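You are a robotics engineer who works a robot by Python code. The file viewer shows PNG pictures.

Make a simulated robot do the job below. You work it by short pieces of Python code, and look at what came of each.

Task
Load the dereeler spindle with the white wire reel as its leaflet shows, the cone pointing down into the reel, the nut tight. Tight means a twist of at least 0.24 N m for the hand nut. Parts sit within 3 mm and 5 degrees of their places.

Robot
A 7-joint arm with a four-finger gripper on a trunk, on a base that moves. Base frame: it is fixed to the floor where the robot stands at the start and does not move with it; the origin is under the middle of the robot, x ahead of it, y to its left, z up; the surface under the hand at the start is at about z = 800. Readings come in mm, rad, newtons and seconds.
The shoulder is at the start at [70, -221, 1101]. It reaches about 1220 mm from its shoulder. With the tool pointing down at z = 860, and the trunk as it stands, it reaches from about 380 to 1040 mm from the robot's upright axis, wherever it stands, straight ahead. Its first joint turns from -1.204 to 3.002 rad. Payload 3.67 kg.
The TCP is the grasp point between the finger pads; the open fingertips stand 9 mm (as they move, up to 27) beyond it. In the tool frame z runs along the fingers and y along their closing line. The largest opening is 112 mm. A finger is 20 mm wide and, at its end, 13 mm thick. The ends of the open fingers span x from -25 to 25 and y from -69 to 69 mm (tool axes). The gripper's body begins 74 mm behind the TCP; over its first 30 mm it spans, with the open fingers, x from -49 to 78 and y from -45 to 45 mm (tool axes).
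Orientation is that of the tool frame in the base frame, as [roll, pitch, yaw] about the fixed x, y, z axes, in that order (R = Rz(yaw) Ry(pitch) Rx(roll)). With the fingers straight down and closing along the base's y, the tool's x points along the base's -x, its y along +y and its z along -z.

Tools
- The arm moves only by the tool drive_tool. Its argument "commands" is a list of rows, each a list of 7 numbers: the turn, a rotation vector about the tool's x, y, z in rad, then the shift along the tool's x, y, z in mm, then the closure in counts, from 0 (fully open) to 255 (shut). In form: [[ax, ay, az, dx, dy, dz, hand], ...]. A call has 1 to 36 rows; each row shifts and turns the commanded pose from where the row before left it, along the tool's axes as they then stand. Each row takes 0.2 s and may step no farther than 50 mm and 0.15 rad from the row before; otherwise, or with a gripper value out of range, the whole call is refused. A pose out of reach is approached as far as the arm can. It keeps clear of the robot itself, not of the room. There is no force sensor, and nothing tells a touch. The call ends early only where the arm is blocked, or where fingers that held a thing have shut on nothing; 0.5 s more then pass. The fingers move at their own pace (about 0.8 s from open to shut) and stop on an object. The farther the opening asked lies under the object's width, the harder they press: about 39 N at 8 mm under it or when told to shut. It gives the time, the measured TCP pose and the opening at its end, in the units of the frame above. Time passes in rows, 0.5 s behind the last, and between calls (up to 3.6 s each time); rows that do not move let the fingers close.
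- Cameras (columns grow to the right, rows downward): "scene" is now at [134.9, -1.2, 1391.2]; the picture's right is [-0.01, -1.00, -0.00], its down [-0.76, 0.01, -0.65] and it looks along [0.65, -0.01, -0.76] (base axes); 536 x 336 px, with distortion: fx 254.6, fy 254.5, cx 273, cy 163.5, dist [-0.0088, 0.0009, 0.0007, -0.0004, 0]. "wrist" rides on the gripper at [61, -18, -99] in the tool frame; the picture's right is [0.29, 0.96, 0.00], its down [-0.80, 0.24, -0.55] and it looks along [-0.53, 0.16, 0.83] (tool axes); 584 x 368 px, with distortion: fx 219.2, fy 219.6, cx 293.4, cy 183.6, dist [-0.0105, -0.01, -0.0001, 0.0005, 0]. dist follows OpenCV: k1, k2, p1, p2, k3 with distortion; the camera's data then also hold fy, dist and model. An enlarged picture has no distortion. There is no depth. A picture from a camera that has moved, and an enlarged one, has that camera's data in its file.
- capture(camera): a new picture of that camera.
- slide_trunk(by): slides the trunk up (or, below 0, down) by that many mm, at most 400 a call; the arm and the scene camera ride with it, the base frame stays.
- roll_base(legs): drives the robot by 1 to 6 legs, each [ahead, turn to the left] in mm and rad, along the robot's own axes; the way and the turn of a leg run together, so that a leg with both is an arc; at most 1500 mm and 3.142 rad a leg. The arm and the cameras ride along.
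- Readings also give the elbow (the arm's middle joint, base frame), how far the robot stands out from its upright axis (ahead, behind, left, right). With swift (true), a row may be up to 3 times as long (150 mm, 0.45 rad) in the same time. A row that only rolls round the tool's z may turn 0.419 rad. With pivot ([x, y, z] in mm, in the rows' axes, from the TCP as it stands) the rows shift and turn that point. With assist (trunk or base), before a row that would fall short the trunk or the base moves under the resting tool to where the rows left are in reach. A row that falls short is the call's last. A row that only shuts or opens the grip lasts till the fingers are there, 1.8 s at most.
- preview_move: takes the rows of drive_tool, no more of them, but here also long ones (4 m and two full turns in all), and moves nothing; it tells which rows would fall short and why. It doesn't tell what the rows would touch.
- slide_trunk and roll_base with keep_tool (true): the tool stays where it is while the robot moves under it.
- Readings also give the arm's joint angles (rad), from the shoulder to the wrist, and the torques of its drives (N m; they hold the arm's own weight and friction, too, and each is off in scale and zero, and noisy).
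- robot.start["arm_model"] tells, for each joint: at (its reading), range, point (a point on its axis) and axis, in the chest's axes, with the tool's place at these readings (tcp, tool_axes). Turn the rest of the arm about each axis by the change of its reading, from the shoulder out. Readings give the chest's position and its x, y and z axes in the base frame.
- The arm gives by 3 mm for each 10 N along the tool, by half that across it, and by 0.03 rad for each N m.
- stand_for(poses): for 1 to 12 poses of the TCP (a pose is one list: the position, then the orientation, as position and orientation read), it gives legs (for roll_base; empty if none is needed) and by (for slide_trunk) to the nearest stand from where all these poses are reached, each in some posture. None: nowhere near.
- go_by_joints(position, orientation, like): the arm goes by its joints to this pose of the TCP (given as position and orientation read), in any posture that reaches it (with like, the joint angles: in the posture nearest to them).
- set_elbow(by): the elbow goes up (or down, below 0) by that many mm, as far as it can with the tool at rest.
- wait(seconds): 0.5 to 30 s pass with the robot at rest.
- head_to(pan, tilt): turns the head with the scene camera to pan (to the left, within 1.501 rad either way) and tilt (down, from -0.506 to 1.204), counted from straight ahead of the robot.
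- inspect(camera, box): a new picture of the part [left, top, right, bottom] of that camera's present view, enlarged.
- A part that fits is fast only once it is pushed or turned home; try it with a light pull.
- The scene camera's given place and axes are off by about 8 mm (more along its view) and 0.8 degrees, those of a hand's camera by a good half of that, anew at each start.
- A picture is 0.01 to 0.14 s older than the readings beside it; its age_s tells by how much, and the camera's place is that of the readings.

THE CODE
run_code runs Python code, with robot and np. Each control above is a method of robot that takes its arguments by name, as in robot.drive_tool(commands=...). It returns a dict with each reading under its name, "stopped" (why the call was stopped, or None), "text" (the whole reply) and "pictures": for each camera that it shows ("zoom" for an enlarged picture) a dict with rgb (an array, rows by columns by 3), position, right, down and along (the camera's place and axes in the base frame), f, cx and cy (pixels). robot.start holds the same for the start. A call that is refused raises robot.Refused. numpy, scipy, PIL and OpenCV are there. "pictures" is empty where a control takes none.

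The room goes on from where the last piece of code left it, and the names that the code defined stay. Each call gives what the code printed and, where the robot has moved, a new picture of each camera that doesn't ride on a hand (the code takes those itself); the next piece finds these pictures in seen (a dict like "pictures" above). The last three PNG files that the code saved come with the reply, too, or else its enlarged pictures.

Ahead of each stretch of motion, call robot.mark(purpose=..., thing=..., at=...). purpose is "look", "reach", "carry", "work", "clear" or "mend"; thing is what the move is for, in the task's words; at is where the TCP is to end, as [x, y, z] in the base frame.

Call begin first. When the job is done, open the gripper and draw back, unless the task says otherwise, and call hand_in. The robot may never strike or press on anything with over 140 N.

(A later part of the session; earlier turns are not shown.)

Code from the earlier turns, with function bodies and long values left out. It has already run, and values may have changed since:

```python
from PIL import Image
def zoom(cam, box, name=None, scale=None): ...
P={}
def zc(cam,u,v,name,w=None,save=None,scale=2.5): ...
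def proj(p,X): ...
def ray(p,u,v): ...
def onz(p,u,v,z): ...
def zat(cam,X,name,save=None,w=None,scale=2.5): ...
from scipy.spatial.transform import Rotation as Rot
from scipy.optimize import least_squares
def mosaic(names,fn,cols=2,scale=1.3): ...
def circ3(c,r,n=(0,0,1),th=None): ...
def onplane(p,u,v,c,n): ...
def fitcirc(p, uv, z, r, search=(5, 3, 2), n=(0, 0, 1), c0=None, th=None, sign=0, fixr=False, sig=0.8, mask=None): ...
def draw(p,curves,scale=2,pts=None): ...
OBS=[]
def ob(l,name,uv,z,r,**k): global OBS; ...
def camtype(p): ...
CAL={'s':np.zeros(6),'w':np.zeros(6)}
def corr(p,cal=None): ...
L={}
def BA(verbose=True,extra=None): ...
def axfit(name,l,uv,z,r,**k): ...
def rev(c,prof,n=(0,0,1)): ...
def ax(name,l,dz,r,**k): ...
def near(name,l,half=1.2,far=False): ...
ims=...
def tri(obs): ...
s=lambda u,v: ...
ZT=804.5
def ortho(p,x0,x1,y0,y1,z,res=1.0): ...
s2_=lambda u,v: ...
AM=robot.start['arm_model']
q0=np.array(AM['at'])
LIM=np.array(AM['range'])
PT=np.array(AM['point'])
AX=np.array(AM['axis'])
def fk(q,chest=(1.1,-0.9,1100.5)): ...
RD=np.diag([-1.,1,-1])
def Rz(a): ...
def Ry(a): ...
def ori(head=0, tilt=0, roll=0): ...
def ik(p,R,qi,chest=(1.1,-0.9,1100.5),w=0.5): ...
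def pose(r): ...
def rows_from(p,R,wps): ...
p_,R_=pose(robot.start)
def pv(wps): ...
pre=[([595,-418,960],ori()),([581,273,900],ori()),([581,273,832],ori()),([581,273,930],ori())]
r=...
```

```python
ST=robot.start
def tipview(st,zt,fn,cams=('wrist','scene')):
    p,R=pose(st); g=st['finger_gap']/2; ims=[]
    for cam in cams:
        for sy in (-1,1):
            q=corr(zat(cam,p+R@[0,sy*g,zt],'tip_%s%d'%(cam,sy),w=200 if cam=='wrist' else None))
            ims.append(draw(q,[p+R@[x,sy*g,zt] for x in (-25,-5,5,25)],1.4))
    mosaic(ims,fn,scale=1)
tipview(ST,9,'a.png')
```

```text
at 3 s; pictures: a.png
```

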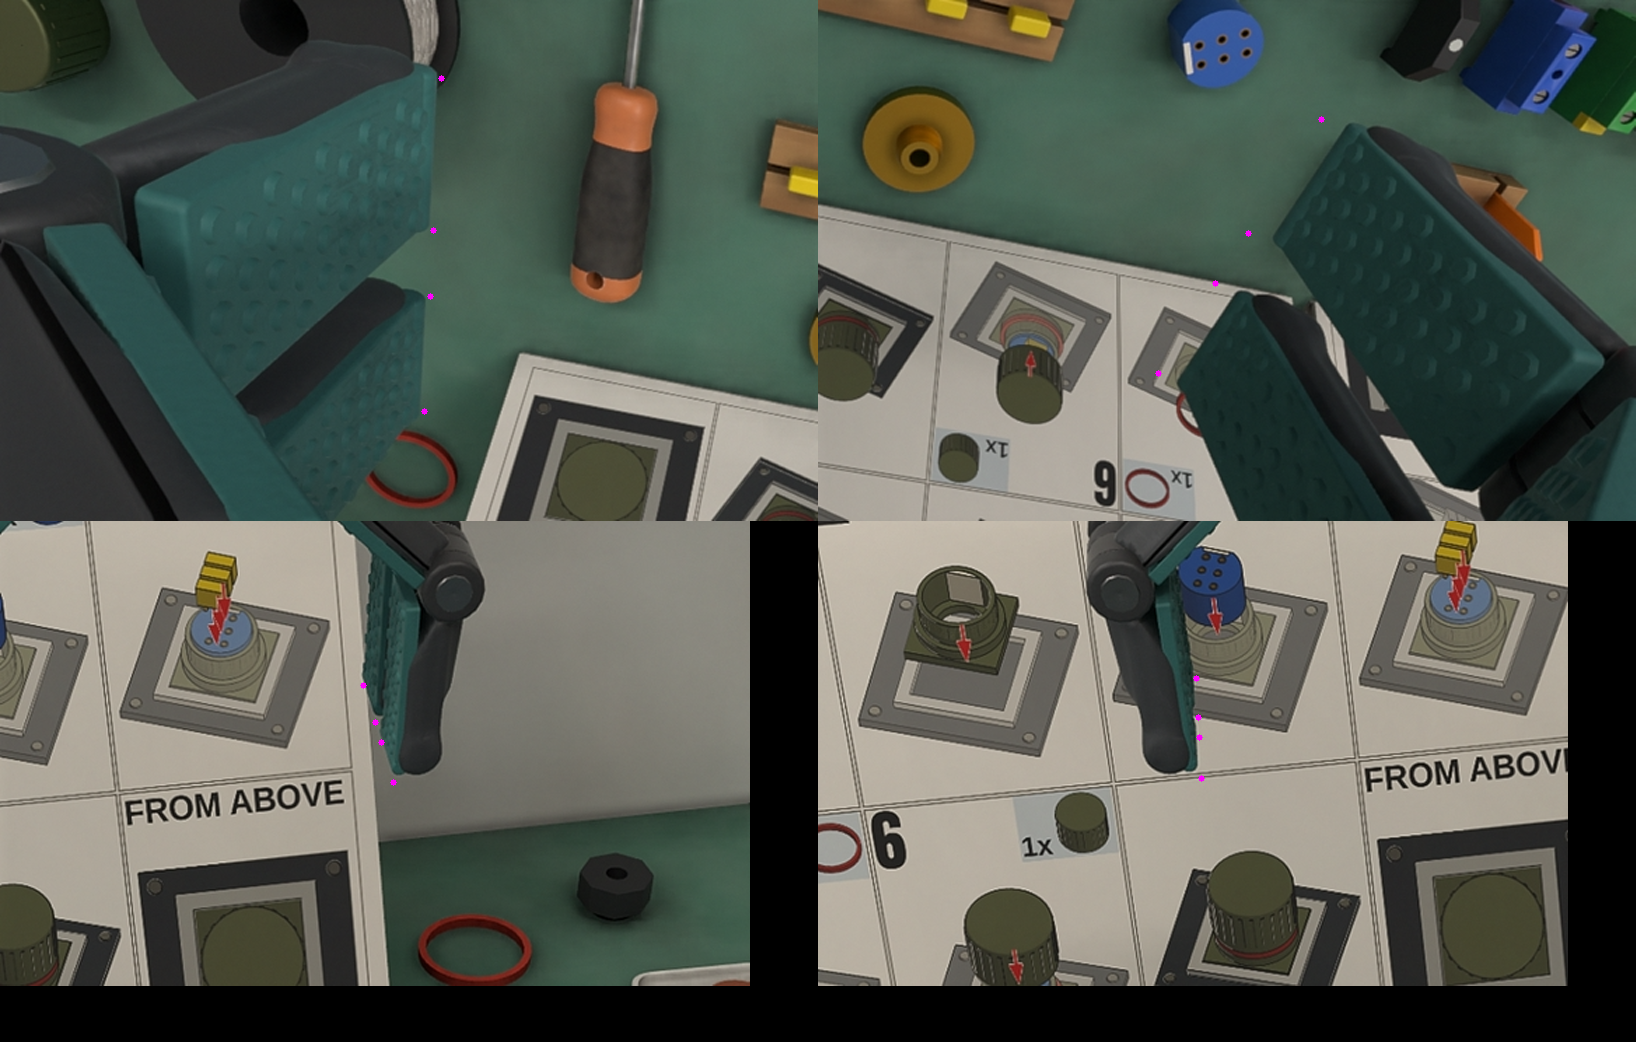

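```python
TOBS=[] # (picture, uv, state, tool point, sigma px)
u14=lambda u,v,ox=0,oy=0:np.array([(u-ox+.5)/1.4-.5,(v-oy+.5)/1.4-.5])
for x,uv in zip((24.7,5.3,-5.3,-24.7),[(436,74),(430,228),(425,297),(419,408)]): TOBS.append(('tip_wrist-1',u14(*uv),ST,np.array([x,-56.3,8.7]),2.5))
for x,uv in zip((24.7,5.3,-5.3,-24.7),[(1349,127),(1274,239),(1237,294),(1177,384)]): TOBS.append(('tip_wrist1',u14(*uv,818),ST,np.array([x,56.3,8.7]),2.5))
for x,uv in zip((24.7,-5.3),[(397,772),(378,714)]): TOBS.append(('tip_scene-1',u14(*uv,0,521),ST,np.array([x,-56.3,8.7]),2))
TOBS.append(('tip_scene1',u14(1195,769,818,521),ST,np.array([24.7,56.3,8.7]),2))
def BA(verbose=True):
    names=sorted({o[0] for o in OBS})
    for n in names:
        if n not in L:
            o=[o for o in OBS if o[0]==n][0]; L[n]=onz(corr(P[o[1]]),*o[2],812)
    key=lambda p:tuple(np.round(np.r_[p['position'],p['along']*100],1))
    views=list(dict.fromkeys([key(P[o[1]]) for o in OBS]+[key(P[o[0]]) for o in TOBS])); vi={v:i for i,v in enumerate(views)}
    N=len(names); x0=np.r_[CAL['s'],CAL['w'],np.concatenate([L[n] for n in names]),np.zeros(6*len(views))]
    def f(x):
        cal={'s':x[:6],'w':x[6:12]}; X={n:x[12+3*i:15+3*i] for i,n in enumerate(names)}
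        V=x[12+3*N:].reshape(-1,6)
        r=[x[:6]/[5,5,8,.009,.009,.009],x[6:12]/[3,3,4.5,.005,.005,.005],(V/[.25,.25,.25,.001,.001,.001]).ravel()]
        cache={}
        def C(nm):
            if nm not in cache:
                p=P[nm]; t=camtype(p); cache[nm]=corr(p,{t:cal[t]+V[vi[key(p)]]})
            return cache[nm]
        for l,nm,uv in OBS: r.append((proj(C(nm),X[l])-uv)/0.7)
        for nm,uv,st,xt,sg in TOBS:
            p,R=pose(st); q=C(nm) if camtype(P[nm])=='s' else corr(P[nm],cal)
            r.append((proj(q,p+R@xt)-uv)/sg)
        for grp in [['spA','spB','spC','spD'],['lbA','lbB','lbC','lbD','tsA'],['coneH','discH']]:
            g=[X[k][2] for k in grp if k in X]; r.append((np.array(g)-np.mean(g))/0.15)
        r.append((X['spT'][:2]-(X['spA']+X['spB']+X['spC']+X['spD'])[:2]/4)/0.2)
        r.append((X['spA']+X['spC']-X['spB']-X['spD'])/0.1)
        r.append([(np.linalg.norm(X['spA']-X['spB'])-np.linalg.norm(X['spC']-X['spB']))/0.1,(np.linalg.norm(X['spA']-X['spC'])-np.linalg.norm(X['spD']-X['spB']))/0.1])
        r.append([(X['nutH'][2]-X['spA'][2]-14)/5])
        return np.concatenate(r)
    sol=least_squares(f,x0,x_scale='jac',max_nfev=12)
    cov=np.linalg.inv(sol.jac.T@sol.jac); sd=np.sqrt(np.diag(cov))
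    CAL['s']=sol.x[:6];CAL['w']=sol.x[6:12]
    for i,n in enumerate(names):
        L[n]=sol.x[12+3*i:15+3*i]
        if verbose: print(n,L[n].round(1),sd[12+3*i:15+3*i].round(1))
    print('s',CAL['s'].round(4),sd[:6].round(4));print('w',CAL['w'].round(4),sd[6:12].round(4)); print('chi2',2*sol.cost,len(sol.fun)-len(x0), 'max',abs(sol.fun).max(),abs(sol.fun).argmax())
    if verbose: print(sol.x[12+3*N:].reshape(-1,6).round(4))
    return sol
sol=BA()
from scipy.spatial.transform import Slerp
CMD=[np.array(ST['position'],float),pose(ST)[1],0]
cnt=lambda gap:float(np.clip(255*(1-gap/112),0,255))
def plan(wps,v=45,w=0.14,blend=0,ease=True,start=None):
    # wps: (pos,R,grip); returns sampled poses along the (corner-rounded) way
    p,R,g=start or CMD
    ps=[np.array(p,float)]+[np.array(a[0],float) for a in wps]; Rs=[R]+[a[1] for a in wps]; gs=[g]+[a[2] for a in wps]
    T=[0]
    for i in range(len(wps)):
        T.append(T[-1]+max(np.linalg.norm(ps[i+1]-ps[i])/v,np.linalg.norm(Rot.from_matrix(Rs[i].T@Rs[i+1]).as_rotvec())/w,1e-3))
    T=np.array(T); sl=Slerp(T,Rot.from_matrix(Rs)); ps=np.array(ps)
    lin=lambda t:np.stack([np.interp(t,T,ps[:,k]) for k in range(3)],-1)
    n=int(np.ceil(T[-1]-1e-6))
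    wts=np.ones(max(n,1)) if (not ease or T[-1]<0.7) else np.r_[0.5,np.ones(int(np.ceil(max(T[-1]-0.9,0)))),0.4]
    ts=np.minimum(np.cumsum(wts)/wts.sum()*T[-1],T[-1]); out=[]
    for t in ts:
        b=min(blend,t,T[-1]-t); tt=np.clip(t+np.linspace(-b,b,9),0,T[-1])
        out.append((lin(tt).mean(0),sl(tt).mean().as_matrix(),np.interp(t,T,gs)))
    return out
LOG=[]
def run(seq,quiet=False):
    global ST
    for i in range(0,len(seq),36):
        ch=seq[i:i+36]
        r=robot.drive_tool(commands=rows_from(CMD[0],CMD[1],ch)); ST=r
        CMD[:]=[np.array(ch[-1][0],float),ch[-1][1],ch[-1][2]]
        p,R=pose(r); LOG.append((CMD[0].copy(),CMD[1].copy(),CMD[2],{k:v for k,v in r.items() if k!='pictures'}))
        if not quiet or r['stopped']:
            print('t',r['t'],'stopped',r['stopped'],'pos',p,'err',(p-CMD[0]).round(1),'rot err',Rot.from_matrix(R@CMD[1].T).as_rotvec().round(4),'gap',r['finger_gap'],'\n q',r['joint angles'],'tq',r['joint torques'],'chest z',r['chest position'][2])
        if r['stopped']: print(r['text']); break
    return r
def go(wps,**k): return run(plan(wps,**k))
d=L['discH']
robot.mark(purpose='reach',thing='brass disc of the dereeler',at=[d[0],d[1],830])
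r=go([([d[0]-12,d[1],960],ori(),cnt(76)),([d[0],d[1],885],ori(),cnt(76))],blend=1)
print(r['text'], r['pictures'].keys())
```

```text
coneH [597.8 272.8 824.4] [1.3 1.9 2. ]
discH [782.    9.5 824.4] [2.1 0.8 2. ]
lbA [591.9  36.6 807.4] [1.2 0.8 2. ]
lbB [597.7 -56.9 807.4] [1.2 0.5 2. ]
nutH [ 970.4 -293.2  824. ] [7.4 2.4 5. ]
reelH [ 689.9 -256.6  857.5] [1.4 0.9 1.7]
spA [ 649.3 -361.3  810.7] [1.5 1.3 2. ]
spB [ 539.9 -368.   810.7] [1.3 1.4 2. ]
spC [ 546.6 -477.4  810.7] [1.4 1.8 2. ]
spD [ 656.  -470.7  810.7] [1.7 1.7 2. ]
spT [ 598.  -419.3  905.8] [1.5 1.5 1.6]
tsA [558.3 310.1 807.4] [1.3 2.  2. ]
s [ 3.6867  1.6753 -4.3111 -0.0122 -0.0027 -0.0162] [1.3459 1.4784 1.7647 0.0023 0.0021 0.0018]
w [-2.9507 -0.6092  2.8952 -0.0004 -0.0017 -0.0012] [0.3111 0.4757 0.3385 0.0035 0.0019 0.002 ]
chi2 18.429503669559896 53 max 1.802013149220541 5
[[ 0.0279 -0.0365  0.0285  0.0003  0.0005 -0.0004]
 [ 0.0609  0.0324  0.0135 -0.0001  0.0002  0.0002]
 [-0.0187  0.0407 -0.0327 -0.0005 -0.0005  0.0002]]
t 4.7 stopped None pos [781.5  11.9 883.2] err [-0.5  2.4 -1.8] rot err [-0.0016 -0.001  -0.0006] gap 76.0 
 q [2.332, -0.115, 0.339, 1.604, -0.248, -0.749, 0.501] tq [46.44, 9.37, 2.84, -12.1, 0.25, 0.09, -0.1] chest z 1100.5
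t: 4.7
position: [781.5, 11.9, 883.2]
orientation: [-3.14, 0.001, 3.141]
finger_gap: 76.0
joint angles: [2.332, -0.115, 0.339, 1.604, -0.248, -0.749, 0.501]
joint torques: [46.44, 9.37, 2.84, -12.1, 0.25, 0.09, -0.1]
elbow: [467.3, -151.2, 1431.3]
joints allow a turn about the tool's z of: [0.873, -4.014]
trunk travel left (down, up): [-549.0, 291.0]
robot x, y, heading: [2.4, -3.2, 0.001]
stands out: [851.0, 280.0, 300.0, 300.0]
chest position: [0.9, -0.7, 1100.5]
chest axes: [[1.0, 0.0, 0.0], [0.0, 1.0, 0.0001], [0.0, -0.0001, 1.0]]
head pan, tilt: [-0.15, 0.799] dict_keys([])
at 5 s; pictures: scene
```

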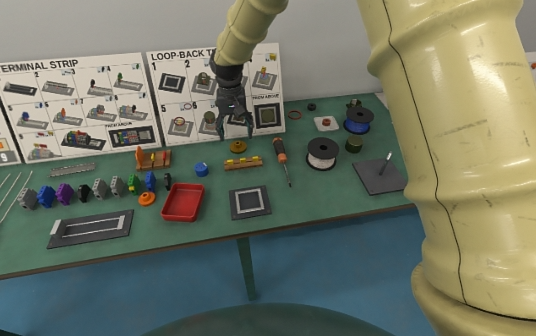

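```python
r=robot.capture(camera='wrist'); print(r['text']); print(r.keys())
RAD={'discH':5.4,'coneH':5.4,'reelH':12.3,'spA':4,'spB':4,'spC':4,'spD':4,'spT':3.9,'lbA':3.45,'lbB':3.45,'lbC':3.45,'lbD':3.45,'tsA':3.45,'nutH':5.2}
def auto(cam,l,tag,search=(9,5,3,2),add=True,**k):
    global OBS
    full=robot.capture(camera=cam)['pictures'][cam]
    u,v=proj(corr(full),L[l]); H,W=full['rgb'].shape[:2]
    if not(3<u<W-3 and 3<v<H-3): print(l,'out of view'); return None
    nm=l+'_'+tag; p=corr(zc(cam,u,v,nm))
    uv=proj(p,L[l]); f=fitcirc(p,uv,L[l][2],RAD[l],search=search,**k)
    good=abs(f['r']-RAD[l])<0.3 and f['med']<0.12 and f['N']>40
    print(l,nm,f['c'].round(1),round(f['r'],2),round(f['med'],2),f['N'],(f['uv']-uv).round(1),'ok' if good else 'BAD')
    if good and add: OBS=[o for o in OBS if not(o[0]==l and o[1]==nm)]+[(l,nm,f['uv'])]
    return draw(p,[circ3(f['c'],f['r'])[::3]],1)
ob('lbC','lb_s2',(377,882-664),807,3.5,search=(3,2)); ob('lbD','lb_s2',(172,916-664),807,3.5,search=(3,2))
for l in ('lbC','lbD'): L[l]=onz(corr(P['lb_s2']),*[o for o in OBS if o[0]==l][0][2],807.4)
ims=[auto('wrist',l,'w1') for l in ['discH','lbA','lbB','lbC','lbD']]
mosaic([i for i in ims if i is not None]+[r['pictures']['wrist']['rgb'],zat('scene',[780,10,850],'t')['rgb']],'a.png',scale=1.2)
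```

```text
taken
dict_keys(['stopped', 'text', 'taken', 'pictures'])
lbC lb_s2 [528.3 -59.3 807. ] 3.39 0.06 90 [-0.7 -0.6]
lbD lb_s2 [524.2  34.7 807. ] 3.4 0.08 90 [ 0.2 -0.9]
discH discH_w1 [783.    9.4 824.4] 5.5 0.0 90 [-3.5  6.8] ok
lbA out of view
numpy/_core/fromnumeric.py:3860: RuntimeWarning: Mean of empty slice.
  return _methods._mean(a, axis=axis, dtype=dtype,
numpy/_core/_methods.py:144: RuntimeWarning: invalid value encountered in scalar divide
  ret = ret.dtype.type(ret / rcount)
Traceback (most recent call last):
  File "code18", line 16, in <module>
    ims=[auto('wrist',l,'w1') for l in ['discH','lbA','lbB','lbC','lbD']]
         ~~~~^^^^^^^^^^^^^^^^
  File "code18", line 9, in auto
    uv=proj(p,L[l]); f=fitcirc(p,uv,L[l][2],RAD[l],search=search,**k)
                       ~~~~~~~^^^^^^^^^^^^^^^^^^^^^^^^^^^^^^^^^^^^^^^
  File "code9", line 28, in fitcirc
    X=np.array([onplane(p,*e,c,n) for e in E[ok]]); xy=(X-c)@a.T
                                                        ~^~
ValueError: operands could not be broadcast together with shapes (0,) (3,)
at 5 s; pictures: 090_zoom.png, 093_zoom.png
```

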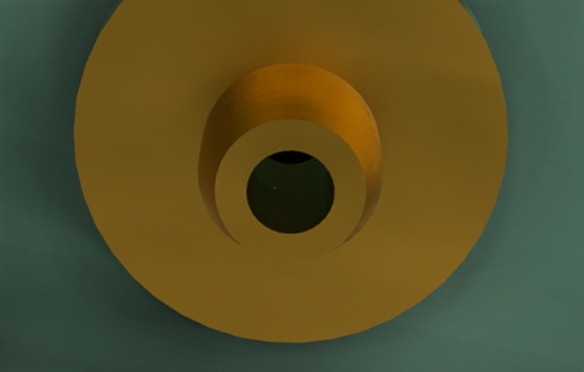

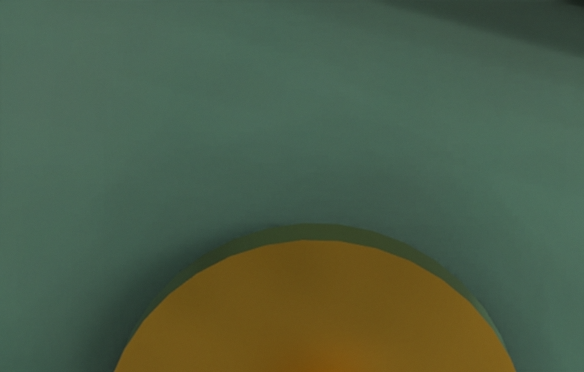

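```python
def inview(full,X):
    q=corr(full); q={k:v for k,v in q.items() if k!='dist'}; u,v=proj(q,X); H,W=full['rgb'].shape[:2]
    return (X-q['position'])@q['along']>0 and 0<u<W and 0<v<H
_auto=auto
def auto(cam,l,tag,**k):
    if not inview(robot.capture(camera=cam)['pictures'][cam],L[l]): print(l,'out of view'); return None
    try: return _auto(cam,l,tag,**k)
    except Exception as e: print(l,'fail',e)
sol=BA()
zat('wrist',L['discH']-[0,0,14],'discF_w1',w=150)
for nm in ['disc_s2','disc_w0','disc0','discF_w1']:
    p=corr(P[nm]); c=L['discH']-[0,0,14]; f=fitcirc(p,proj(p,c),c[2],29); print(nm,f['c'].round(2),f['r'].round(3))
mosaic([r['pictures']['wrist']['rgb'],zat('scene',[780,10,850],'t')['rgb']],'a.png',scale=1.3)
tipview(ST,23,'b.png')
```

```text
coneH [598.7 273.3 823.6] [0.7 1.3 1.5]
discH [783.3   9.5 823.6] [0.8 0.4 1.5]
lbA [592.7  36.7 806.6] [0.5 0.5 1.5]
lbB [598.4 -56.9 806.6] [0.5 0.4 1.5]
lbC [514.9 -61.8 806.5] [0.7 0.6 1.5]
lbD [509.2  31.8 806.5] [0.7 0.6 1.5]
nutH [ 971.8 -293.9  823.5] [6.9 2.3 4.8]
reelH [ 690.6 -257.   857.1] [0.8 0.9 1.5]
spA [ 649.9 -361.7  810.2] [0.9 1.1 1.5]
spB [ 540.3 -368.4  810.1] [0.9 1.2 1.5]
spC [ 547.  -478.   810.1] [1.  1.5 1.5]
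spD [ 656.6 -471.3  810.1] [1.1 1.5 1.5]
spT [ 598.4 -419.9  905.3] [1.  1.3 1.2]
tsA [559.2 310.6 806.5] [0.8 1.4 1.5]
s [ 3.5468  2.056  -4.5353 -0.0115 -0.0024 -0.0159] [1.0295 1.3498 1.6101 0.0021 0.0016 0.0018]
w [-2.8578 -0.8526  2.917  -0.0023 -0.0024 -0.001 ] [0.2776 0.3057 0.3368 0.002  0.0016 0.0019]
chi2 19.196666265896706 55 max 1.7653803260647738 5
[[ 0.0182 -0.0335  0.043   0.0004  0.0004 -0.0004]
 [ 0.009   0.039   0.0348 -0.0002 -0.      0.0002]
 [-0.0093  0.0386 -0.0474 -0.0005 -0.0005  0.0002]
 [ 0.0508 -0.0307 -0.0058  0.0001  0.0001  0.    ]]
disc_s2 [782.59   9.9  809.6 ] 28.923
disc_w0 [783.24   9.58 809.6 ] 29.078
disc0 [783.27   8.87 809.6 ] 28.928
discF_w1 [783.38   9.37 809.6 ] 29.121
at 5 s; pictures: a.png, b.png
```

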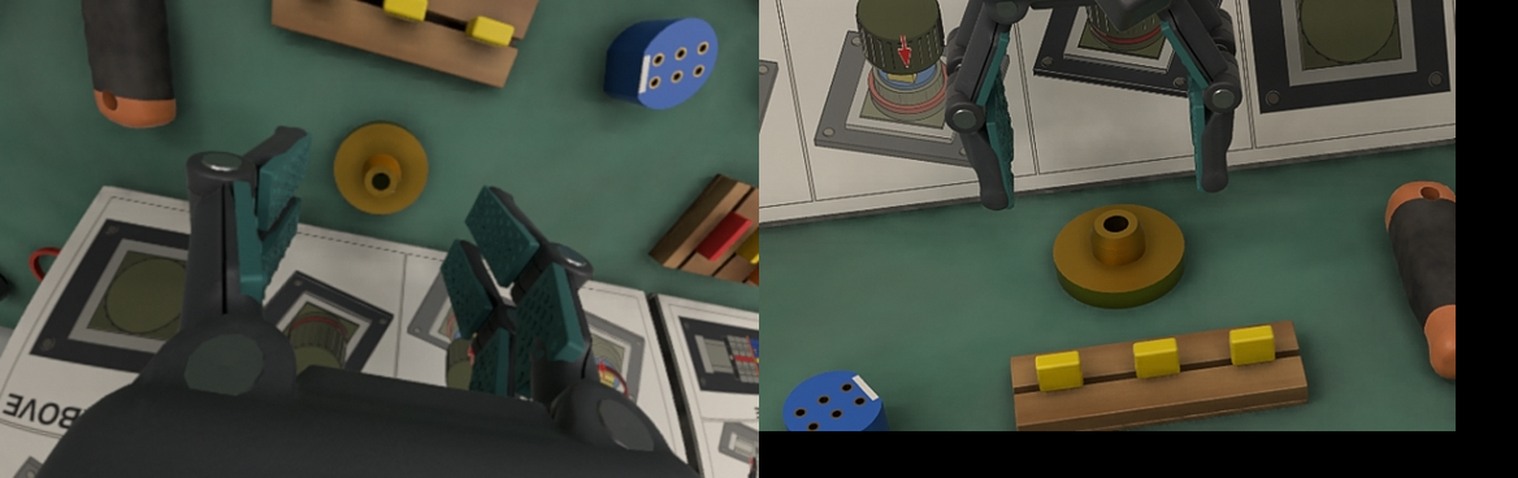

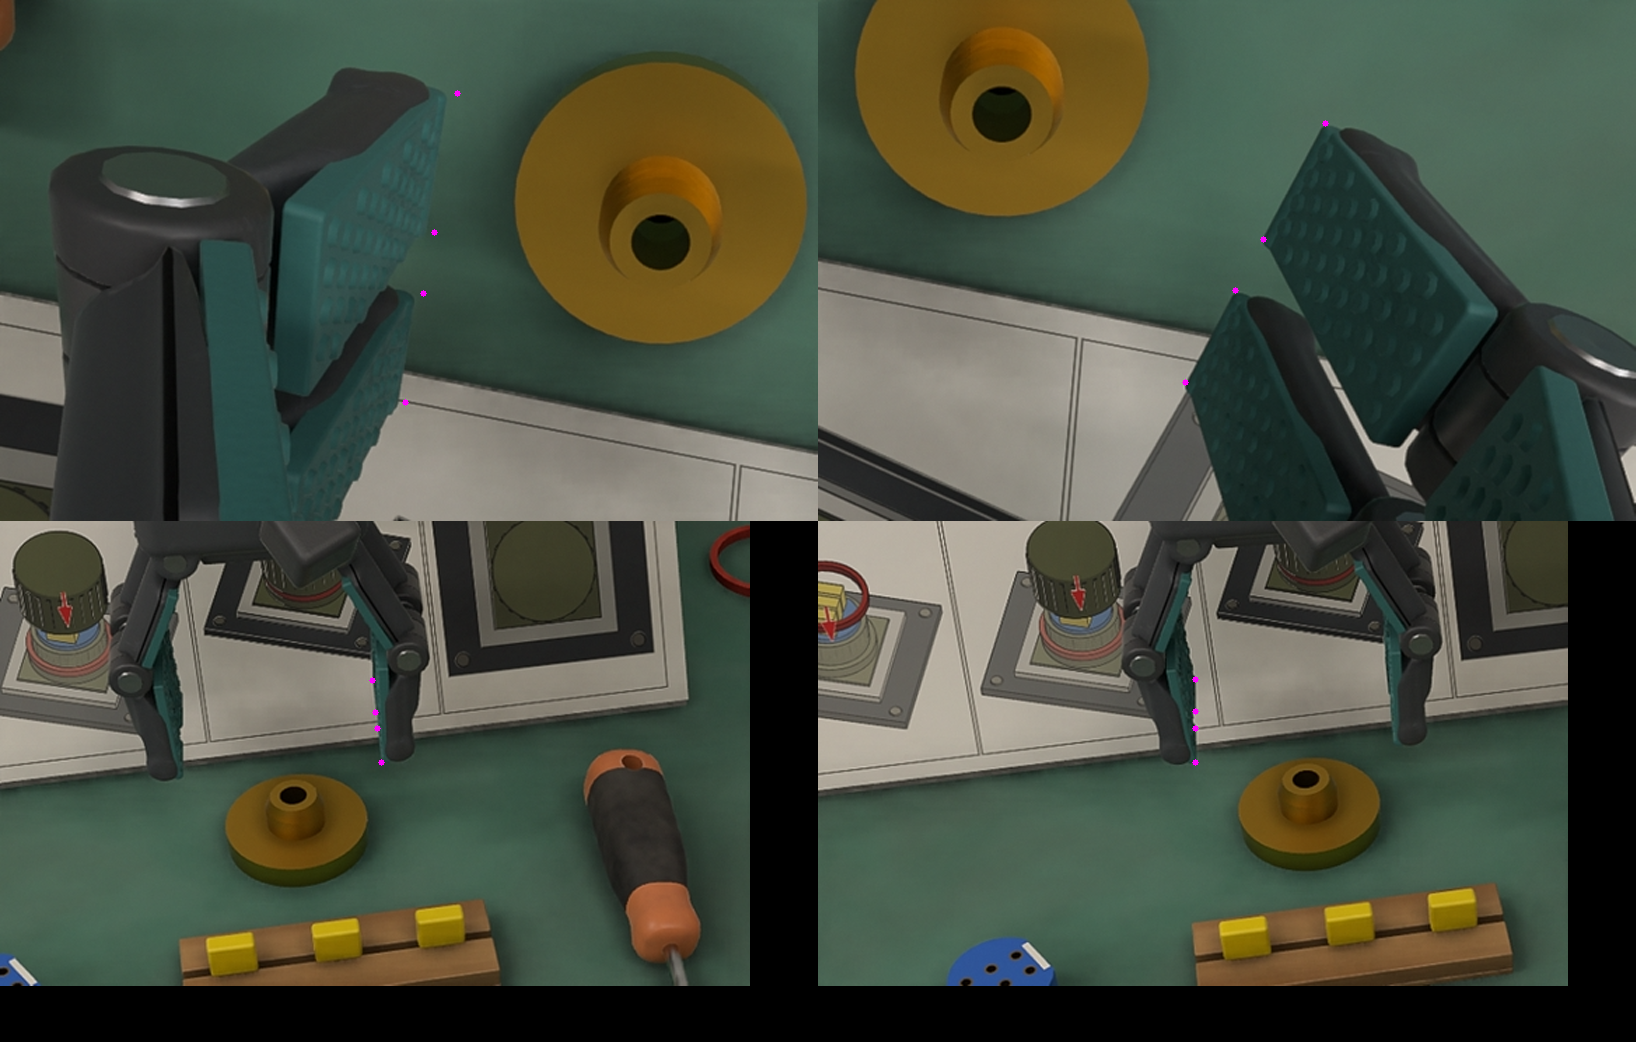

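```python
robot.mark(purpose='reach',thing='brass disc of the dereeler',at=[783.2,9.4,828])
r=go([([783.2,9.4,831],ori(),cnt(72))],v=30)
```

```text
t 5.8 stopped None pos [785.3   9.8 829.6] err [ 2.1  0.4 -1.4] rot err [-0.0016 -0.001  -0.0006] gap 72.6 
 q [2.26, -0.134, 0.314, 1.593, -0.253, -0.684, 0.501] tq [48.83, 8.74, 2.8, -11.34, 0.22, 0.15, -0.1] chest z 1100.5
at 6 s; pictures: scene
```

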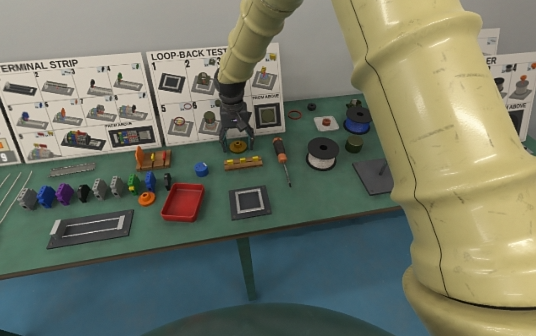

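```python
def meas(X,r,nm,w=None,n=(0,0,1),search=(20,10,4,2),cam='wrist',**k):
    full=robot.capture(camera=cam)['pictures'][cam]; u,v=proj(corr(full),X)
    p=corr(zc(cam,u,v,nm,w)); f=fitcirc(p,None,0,r,c0=X,n=n,search=search,**k)
    f['cr']=p['position']+(f['c']-p['position'])*r/f['r']
    tp,tR=pose(ST); f['tool']=tR.T@(f['cr']-tp)
    print(nm,'on plane',f['c'].round(2),'r',round(f['r'],3),'by size',f['cr'].round(2),'in tool',f['tool'].round(2),'med',round(f['med'],3),f['N'])
    f['im']=draw(p,[circ3(f['c'],f['r'],n)[::3]],1); return f
f=meas(L['discH']-[0,0,14],29,'discF_w2',w=220)
f2=meas(L['discH'],5.45,'discH_w2')
tp,tR=pose(ST); print(tR.T@(P['discH_w2']['position']-tp), pose(robot.start)[1].T@(P['w0']['position']-pose(robot.start)[0]),pose(LOG[0][3])[1].T@(P['discF_w1']['position']-pose(LOG[0][3])[0]))
mosaic([f['im'],f2['im']],'a.png')
```

```text
discF_w2 on plane [782.64   9.96 809.6 ] r 28.905 by size [782.83  10.02 809.22] in tool [ 2.49  0.25 20.38] med 0.041 90
discH_w2 on plane [782.5   10.06 823.6 ] r 5.488 by size [782.09   9.93 824.31] in tool [3.21 0.13 5.28] med 0.001 90
[ 63.39067834 -16.69617963 -99.53697547] [ 61.88973622 -17.49481066 -99.27226274] [ 62.09019023 -18.19476789 -99.13328754]
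at 6 s; pictures: a.png
```

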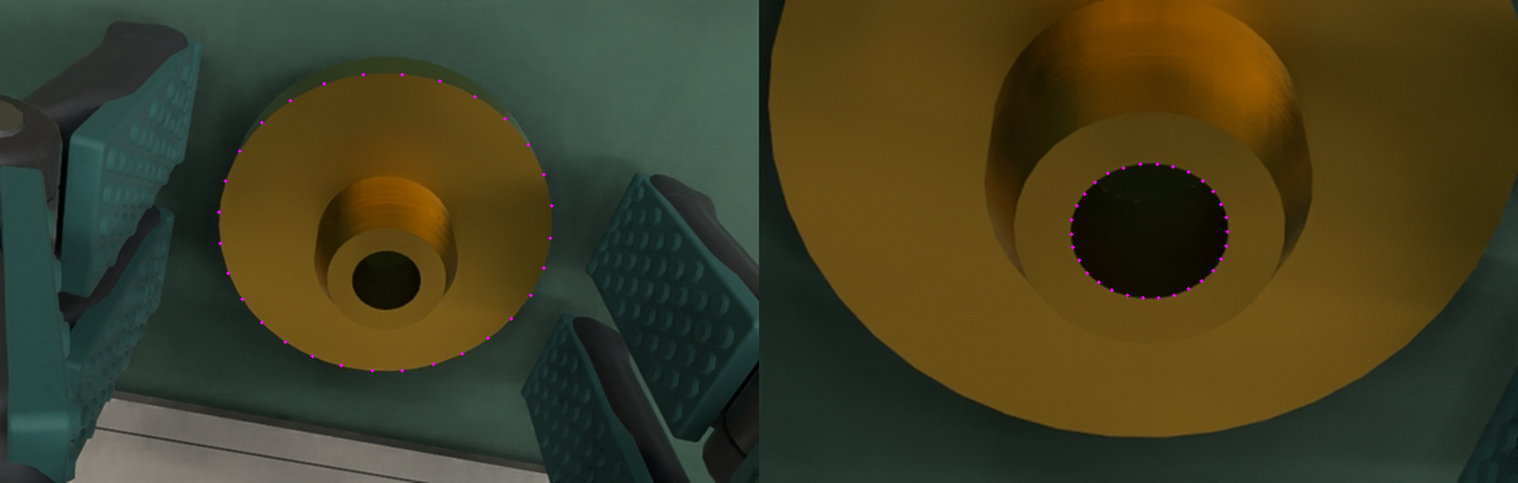

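```python
for st,nm in [(robot.start,'w0'),(LOG[0][3],'discF_w1'),(LOG[1][3],'discF_w2')]:
    tp,tR=pose(st); a,b,_,_=fk(np.array(st['joint angles']),st['chest position'])
    p=P[nm]; Rc=np.c_[p['right'],p['down'],p['along']]
    print(tp,a.round(1),(p['position']-tR@[61,-18,-99]).round(1),st['chest position'],st['orientation']); print(Rc.T.ravel())
for i in range(3):
    p=robot.capture(camera='wrist')['pictures']['wrist']; print(p['position'],p['along'],p['age_s'])
p=robot.capture(camera='scene')['pictures']['scene']; print(p['position'],p['along'],P['scene2']['position'],P['scene2']['along'])
```

```text
[ 632.7  -53.9 1116.5] [ 633.6  -54.2 1116.8] [ 631.8  -53.4 1116.8] [1.1, -0.9, 1100.5] [-3.14, 0.0, 3.141]
[-0.2878  0.9577  0.0008  0.798   0.2393  0.5531  0.5295  0.1598 -0.8331]
[781.5  11.9 883.2] [782.4  10.9 882.6] [780.4  11.7 883.3] [0.9, -0.7, 1100.5] [-3.14, 0.001, 3.141]
[-0.2898  0.9571 -0.0012  0.7958  0.2418  0.5552  0.5317  0.16   -0.8318]
[785.3   9.8 829.6] [785.5   9.3 830. ] [782.9  11.1 830.1] [1.3, -0.7, 1100.5] [-3.14, 0.001, 3.141]
[-0.2884  0.9575 -0.0018  0.7962  0.2409  0.5551  0.532   0.1586 -0.8318]
[721.8  -6.7 929.1] [ 0.532   0.1586 -0.8318] 0.047
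[721.8  -6.7 929.1] [ 0.532   0.1586 -0.8318] 0.047
[721.8  -6.7 929.1] [ 0.532   0.1586 -0.8318] 0.047
[ 137.5  -13.3 1396.2] [ 0.6898 -0.1038 -0.7166] [ 137.3  -13.5 1396.3] [ 0.6899 -0.1038 -0.7164]
at 6 s; pictures: none, as the robot has not moved
```

```python
def toolcam_from(p,st):
    q=corr(p); tp,tR=pose(st); return tR.T@(q['position']-tp), tR.T@np.c_[q['right'],q['down'],q['along']]
TC=list(toolcam_from(P['w0'],robot.start)); print(TC)
def intool(p):
    q=dict(p); q['position']=TC[0]; q['right'],q['down'],q['along']=TC[1].T; return q
def mt(X,r,nm,w=None,n=(0,0,-1),search=(20,10,4,2),new=True,**k):
    X=np.array(X,float)
    if new:
        u,v=proj(intool(P['w0']),X); zc('wrist',u,v,nm,w)
    p=intool(P[nm]); f=fitcirc(p,None,0,r,c0=X,n=n,search=search,**k)
    f['cr']=p['position']+(f['c']-p['position'])*r/f['r']
    print(nm,'on plane',f['c'].round(2),'r',round(f['r'],3),'by size',f['cr'].round(2),'med',round(f['med'],3),f['N'])
    f['im']=draw(p,[circ3(f['c'],f['r'],n)[::3]],1); return f
f=mt([1,0,20.5],29,'discF_w2',new=False)
def rel(d,g=None,R=None): return (CMD[0]+np.array(d,float),CMD[1] if R is None else R,CMD[2] if g is None else g)
def fkp(st=None):
    st=st or ST; return fk(np.array(st['joint angles']),(1.1,-0.8,st['chest position'][2]))[0]
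a=rel([-1,-0.5,-3.1]); 
r=run([a,a,(a[0],a[1],cnt(46))]); print(fkp())
f=mt([0,0,17.4],29,'discF_w3',w=220); f2=mt([0,0,3.4],5.45,'discH_w3')
mosaic([f['im'],f2['im'],zat('scene',[783,10,820],'t')['rgb'],robot.capture(camera='wrist')['pictures']['wrist']['rgb']],'a.png')
```

```text
[array([ 60.20163542, -19.96394511, -96.36424342]), array([[ 0.28787171, -0.79634287, -0.53194729],
       [ 0.95766895,  0.23952563,  0.15967986],
       [ 0.0002551 , -0.55539671,  0.83158549]])]
discF_w2 on plane [ 1.36 -0.38 20.5 ] r 28.929 by size [ 1.22 -0.34 20.79] med 0.021 90
t 6.8 stopped None pos [782.3   9.  828.8] err [0.1 0.1 0.9] rot err [ 0.0006 -0.001  -0.0006] gap 55.5 
 q [2.258, -0.134, 0.314, 1.597, -0.253, -0.679, 0.501] tq [47.9, 9.85, 2.63, -11.14, 0.11, 0.17, -0.12] chest z 1100.4
[783.48762886   9.22382224 827.13904032]
discF_w3 on plane [ 0.94 -0.45 17.4 ] r 28.701 by size [ 0.32 -0.25 18.59] med 0.037 87
discH_w3 on plane [ 1.06 -0.43  3.4 ] r 5.446 by size [ 1.01 -0.41  3.48] med 0.003 90
at 7 s; pictures: scene, a.png
```

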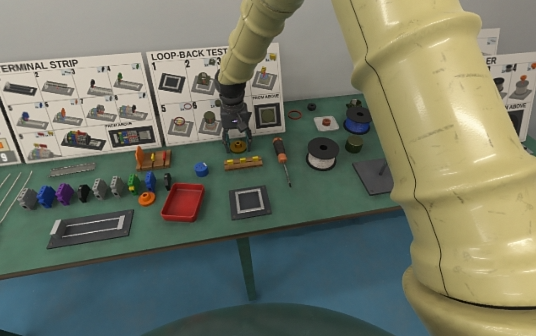

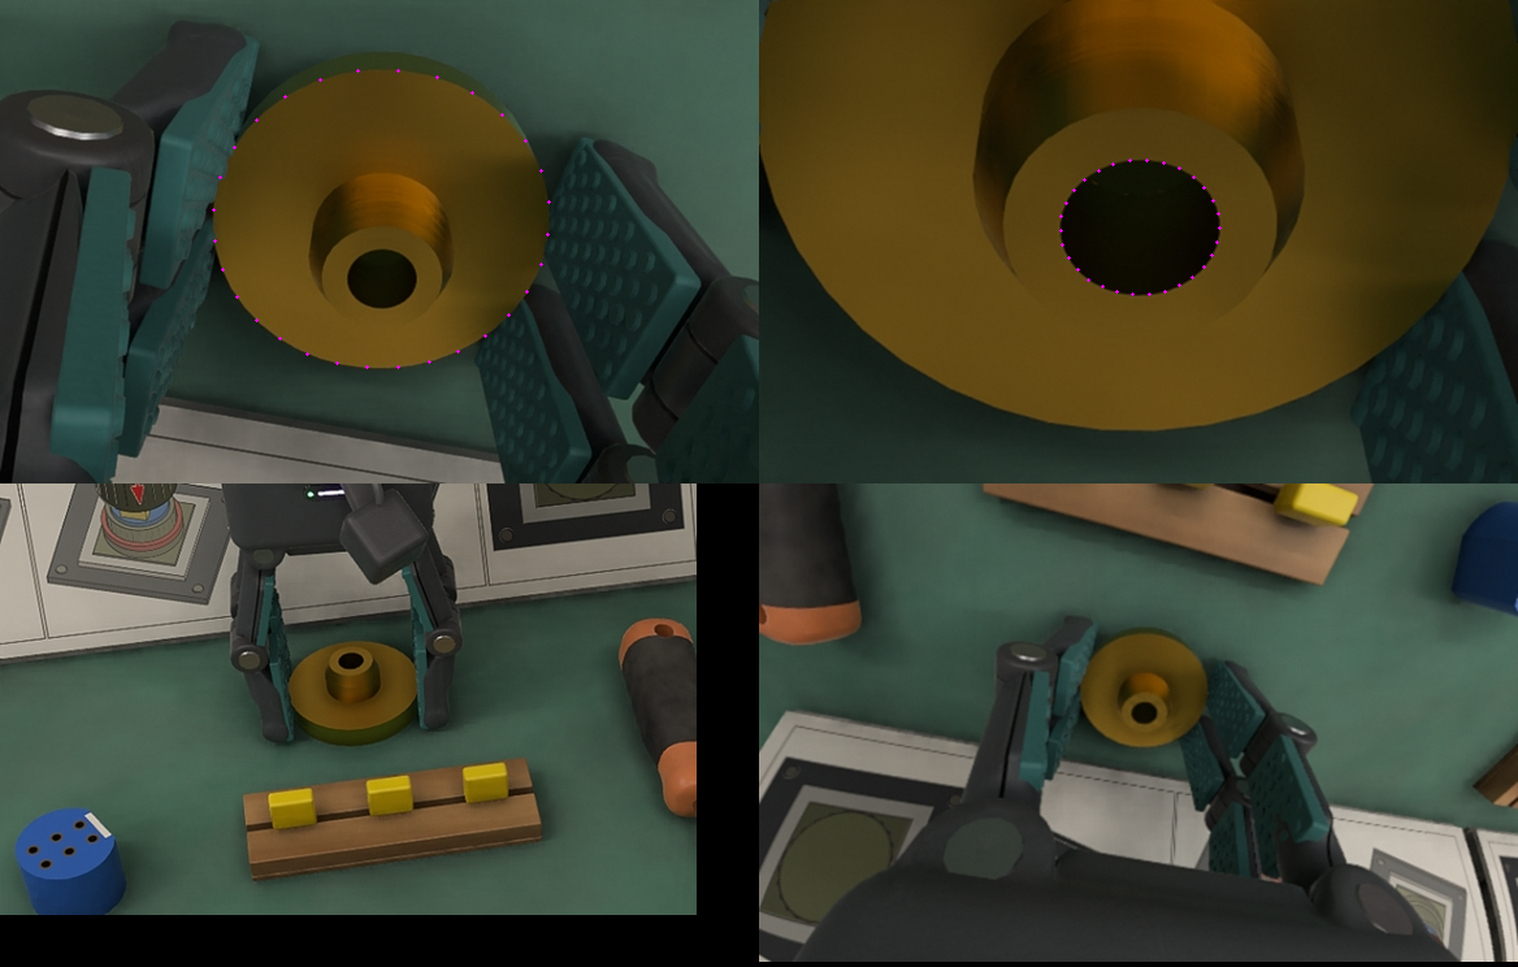

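```python
sp=L['spT']
robot.mark(purpose='carry',thing='brass disc onto the dereeler spindle',at=[sp[0],sp[1],838])
g=CMD[2]
r=go([([780,9,900],ori(),g),([730,-110,965],ori(),g),([sp[0]+40,sp[1]+14,955],ori(),g)],blend=1.2); print(fkp())
ims=[auto('wrist',l,'w4') for l in ['spT','spA','spB','spC','spD']]
mosaic([i for i in ims if i is not None]+[robot.capture(camera='wrist')['pictures']['wrist']['rgb']],'a.png',scale=1.1)
```

```text
t 9.9 stopped None pos [ 638.9 -404.1  955.2] err [0.5 1.8 0.2] rot err [-0.0016 -0.001  -0.0006] gap 55.5 
 q [2.712, 0.41, -0.094, 2.004, -0.515, -0.71, 0.136] tq [34.25, -14.37, 5.77, -11.44, 0.18, 0.13, -0.04] chest z 1100.6
[ 639.35396307 -404.18077861  953.82285669]
spT spT_w4 [ 599.3 -420.1  905.3] 4.37 0.05 66 [-4.7  8.4] BAD
spA spA_w4 [ 649.5 -362.2  810.2] 3.97 0.12 72 [-1.5 -2.5] ok
spB spB_w4 [ 541.4 -369.3  810.1] 3.47 0.03 90 [-8.7  6.6] BAD
spC out of view
spD spD_w4 [ 658.2 -472.4  810.1] 3.45 0.03 88 [-7.5  7.2] BAD
at 10 s; pictures: scene, a.png
```

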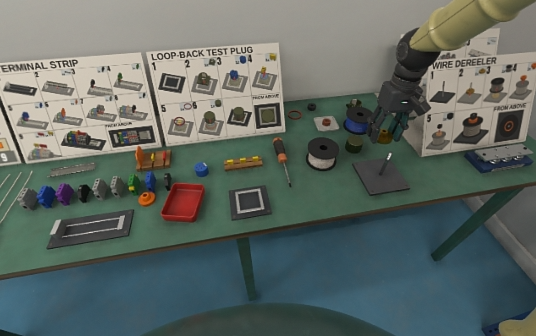

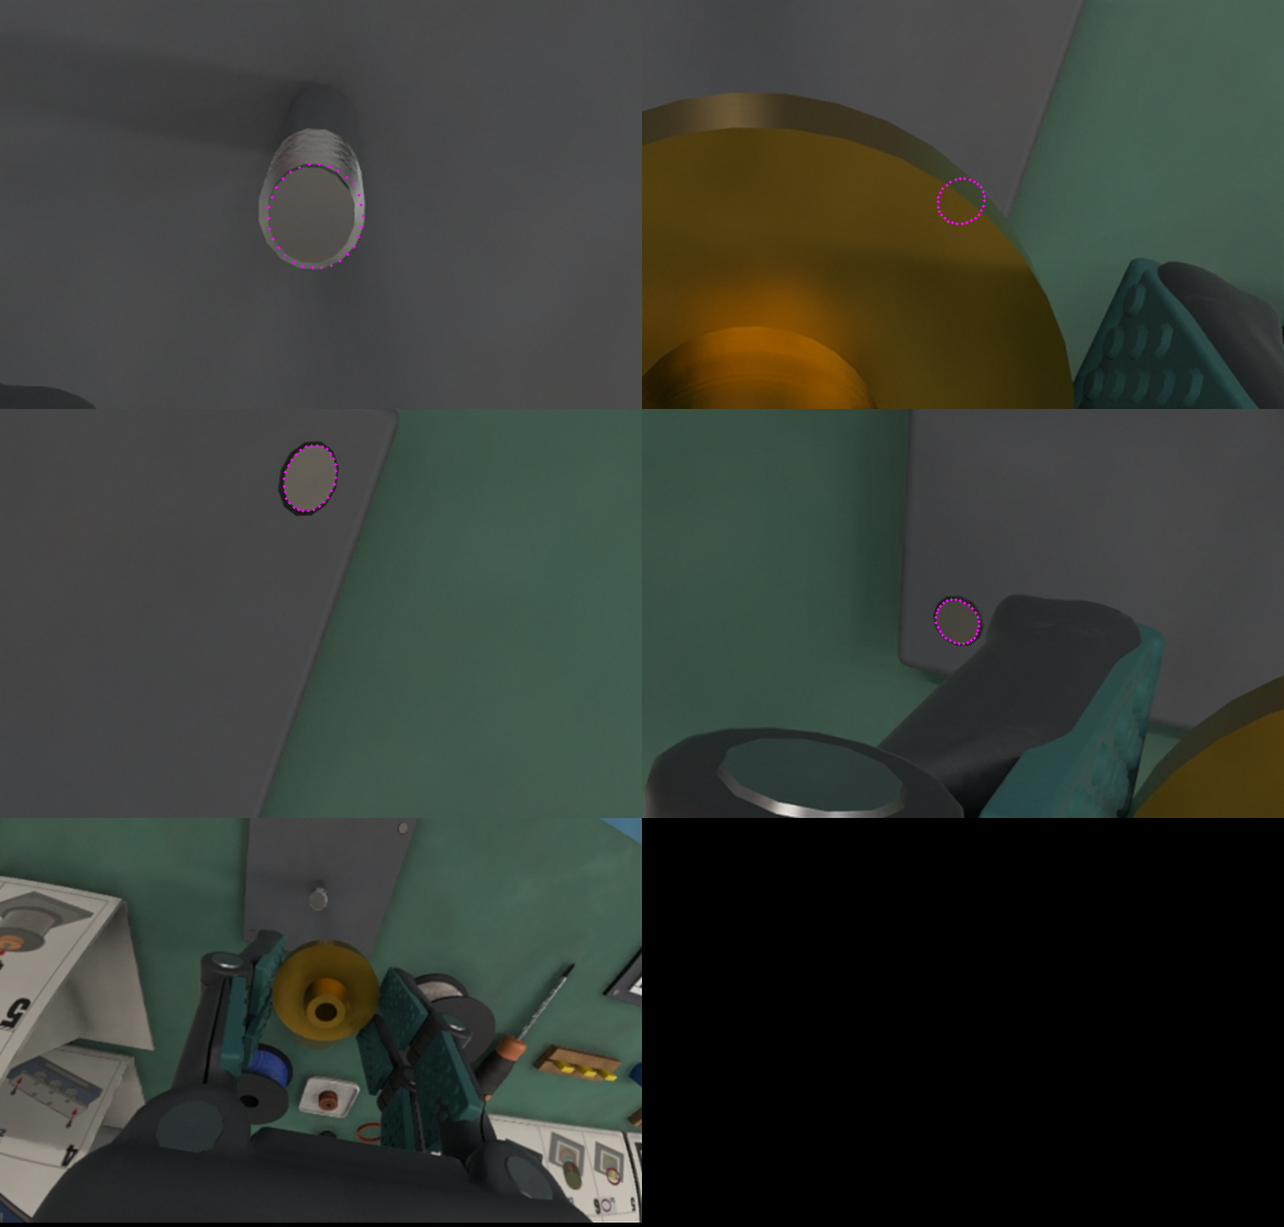

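```python
OBS=[o for o in OBS if o[1]!='spA_w4']
def addf(l,nm,uv,r,**k):
    global OBS
    p=corr(P[nm]); f=fitcirc(p,uv,L[l][2],r,**k); print(l,nm,f['c'].round(2),f['r'].round(2),f['med'].round(3),f['N'])
    OBS=[o for o in OBS if not(o[0]==l and o[1]==nm)]+[(l,nm,f['uv'])]; return draw(p,[circ3(f['c'],f['r'])[::3]],2)
im=addf('spT','spT_w4',(311/1.1,214/1.1),4,search=(2.5,2))
addf('spB','spB_w4',(310/1.1,(478-409)/1.1),3.46,search=(3,2)); addf('spD','spD_w4',((958-642)/1.1,(622-409)/1.1),3.46,search=(3,2))
for k in 'ABCD': RAD['sp'+k]=3.46
Rs_=[];ps_=[]
for st,nm in [(robot.start,'w0'),(LOG[0][3],'discF_w1'),(LOG[1][3],'discF_w2'),(LOG[2][3],'discF_w3'),(LOG[3][3],'spT_w4')]:
    tp,tR=pose(st); p=P[nm]; ps_.append(tR.T@(p['position']-tp)); Rs_.append(tR.T@np.c_[p['right'],p['down'],p['along']])
print(np.round(ps_,1),np.mean(ps_,0)); NR=Rot.from_matrix(Rs_).mean().as_matrix(); print((Rot.from_matrix(Rs_)*Rot.from_matrix(NR.T)).as_rotvec().round(4))
NP=np.clip(np.mean(ps_,0),[60.6,-18.4,-99.4],[61.4,-17.6,-98.6])
def nomtool(p):
    q=dict(p); q['position']=NP; q['right'],q['down'],q['along']=NR.T; return q
def BA(verbose=True):
    names=sorted({o[0] for o in OBS})
    key=lambda p:tuple(np.round(np.r_[p['position'],p['along']*100],1))
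    views=list(dict.fromkeys([key(P[o[1]]) for o in OBS]+[key(P[o[0]]) for o in TOBS])); vi={v:i for i,v in enumerate(views)}
    N=len(names); x0=np.r_[CAL['s'],CAL['w'],np.concatenate([L[n] for n in names]),np.zeros(6*len(views))]
    def f(x):
        cal={'s':x[:6],'w':x[6:12]}; X={n:x[12+3*i:15+3*i] for i,n in enumerate(names)}
        V=x[12+3*N:].reshape(-1,6)
        r=[x[:6]/[5,5,8,.009,.009,.009],x[6:12]/[3,3,4.5,.005,.005,.005],(V/[.5,.5,.5,.001,.001,.001]).ravel()]
        cache={}
        def C(nm):
            if nm not in cache:
                p=P[nm]; t=camtype(p); cache[nm]=corr(p,{t:cal[t]+V[vi[key(p)]]})
            return cache[nm]
        for l,nm,uv in OBS: r.append((proj(C(nm),X[l])-uv)/0.7)
        for nm,uv,st,xt,sg in TOBS:
            p,R=pose(st)
            r.append(((proj(C(nm),p+R@xt) if camtype(P[nm])=='s' else proj(corr(nomtool(P[nm]),cal),xt))-uv)/sg)
        for grp in [['spA','spB','spC','spD'],['lbA','lbB','lbC','lbD','tsA'],['coneH','discH']]:
            g=[X[k][2] for k in grp if k in X]; r.append((np.array(g)-np.mean(g))/0.15)
        r.append((X['spT'][:2]-(X['spA']+X['spB']+X['spC']+X['spD'])[:2]/4)/0.1)
        r.append((X['spA']+X['spC']-X['spB']-X['spD'])/0.1)
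        r.append([(np.linalg.norm(X['spA']-X['spB'])-np.linalg.norm(X['spC']-X['spB']))/0.1,(np.linalg.norm(X['spA']-X['spC'])-np.linalg.norm(X['spD']-X['spB']))/0.1])
        r.append([(X['nutH'][2]-X['spA'][2]-14)/5,(X['discH'][2]-824)/0.5])
        return np.concatenate(r)
    sol=least_squares(f,x0,x_scale='jac',max_nfev=12)
    cov=np.linalg.inv(sol.jac.T@sol.jac); sd=np.sqrt(np.diag(cov))
    CAL['s']=sol.x[:6];CAL['w']=sol.x[6:12]
    for i,n in enumerate(names):
        L[n]=sol.x[12+3*i:15+3*i]
        if verbose: print(n,L[n].round(1),sd[12+3*i:15+3*i].round(1))
    print('s',CAL['s'].round(4),sd[:6].round(4));print('w',CAL['w'].round(4),sd[6:12].round(4)); print('chi2',2*sol.cost,len(sol.fun)-len(x0), 'max',abs(sol.fun).max(),abs(sol.fun).argmax())
    if verbose: print(sol.x[12+3*N:].reshape(-1,6).round(4))
    q=corr(nomtool(P['w0'])); TC[:]=[q['position'],np.c_[q['right'],q['down'],q['along']]]
    return sol
sol=BA(); print(TC[0], np.linalg.norm(L['spB']-L['spC']))
f=mt([0.3,-.3,18.6],29,'discF_w4',w=220); f2=mt([0.3,-.3,4.5],5.4,'discH_w4'); f3=mt([0.3,-.3,4.5],9.55,'discH_w4',new=False,search=(6,3,2))
f4=mt([0.3,-.3,28.6],29,'discF_w4',new=False,search=(4,2),th=np.linspace(-1,1,50)+np.pi+0.3)
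Image.fromarray(im).save('a.png'); mosaic([f['im'],f2['im'],f3['im'],f4['im']],'b.png',scale=1)
```

```text
spT spT_w4 [ 599.2  -420.56  905.32] 4.11 0.037 83
spB spB_w4 [ 541.39 -369.28  810.15] 3.47 0.028 90
spD spD_w4 [ 658.2  -472.44  810.15] 3.45 0.035 88
[[ 61.9 -17.5 -99.3]
 [ 62.1 -18.2 -99.1]
 [ 63.4 -16.7 -99.5]
 [ 60.7 -16.3 -98. ]
 [ 60.7 -16.9 -99. ]] [ 61.75081302 -17.11150151 -98.98937836]
[[-0.0013  0.0012  0.0012]
 [-0.0001 -0.0008 -0.001 ]
 [ 0.0005 -0.0008  0.0005]
 [ 0.0008  0.0002 -0.0004]
 [ 0.0002  0.0001 -0.0002]]
coneH [587.  298.5 835.1] [0.9 0.9 0.5]
discH [790.2   8.  833.8] [0.6 0.5 0.5]
lbA [577.   33.7 829.4] [0.6 0.6 0.7]
lbB [582.6 -67.5 829.5] [0.6 0.5 0.7]
lbC [498.5 -75.7 829.2] [0.7 0.6 0.7]
lbD [490.7  26.  829.2] [0.8 0.7 0.7]
nutH [ 954.7 -303.5  864.3] [6.7 2.1 4.9]
reelH [ 675.8 -277.5  897.4] [0.7 0.6 1.1]
spA [ 630.1 -382.4  855.3] [0.6 0.5 0.8]
spB [ 515.2 -390.1  855.8] [0.6 0.5 0.8]
spC [ 522.9 -505.   855.9] [0.7 0.7 0.8]
spD [ 637.8 -497.3  855.4] [0.7 0.6 0.8]
spT [ 576.4 -443.1  956.7] [0.6 0.5 0.8]
tsA [542.1 330.5 828.7] [0.9 1.  0.7]
s [ 36.6539 -54.065  -81.2399  -0.0219  -0.0006  -0.0297] [1.4115 1.6598 1.2383 0.0022 0.0018 0.0014]
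w [ -6.9662  12.7991 -57.4802  -0.0006  -0.0043  -0.0006] [0.3468 0.3536 0.659  0.0014 0.0013 0.0014]
chi2 12224.18926400899 62 max 32.88890775264514 128
[[ -5.2862   9.7914  -2.6966  -0.0273  -0.0188  -0.0002]
 [  0.6864   0.2942   1.8665  -0.0011  -0.0067   0.0038]
 [ -3.0441   2.3246   5.4403  -0.0055  -0.0034  -0.0067]
 [  1.0448   6.377    1.219   -0.0058   0.0009   0.0002]
 [ -9.8353  -5.3632  -2.3896   0.0057  -0.0013  -0.0046]
 [  8.6968 -12.6566  -3.0611   0.0325   0.0221   0.0065]]
[  79.66351948  -30.44033348 -153.92469454] 115.15317232250783
discF_w4 on plane [ 1.75  1.06 18.6 ] r 31.809 by size [ 8.63 -1.72  3.37] med 0.237 55
discH_w4 on plane [ 0.69 -1.07  4.5 ] r 6.718 by size [ 16.18  -6.83 -26.58] med 0.089 60
discH_w4 on plane [0.55 0.03 4.5 ] r 9.77 by size [ 2.33 -0.65  0.93] med 0.112 61
discF_w4 on plane [-0.49 -0.4  28.6 ] r 29.247 by size [ 0.19 -0.66 27.06] med 0.247 38
at 10 s; pictures: a.png, b.png
```

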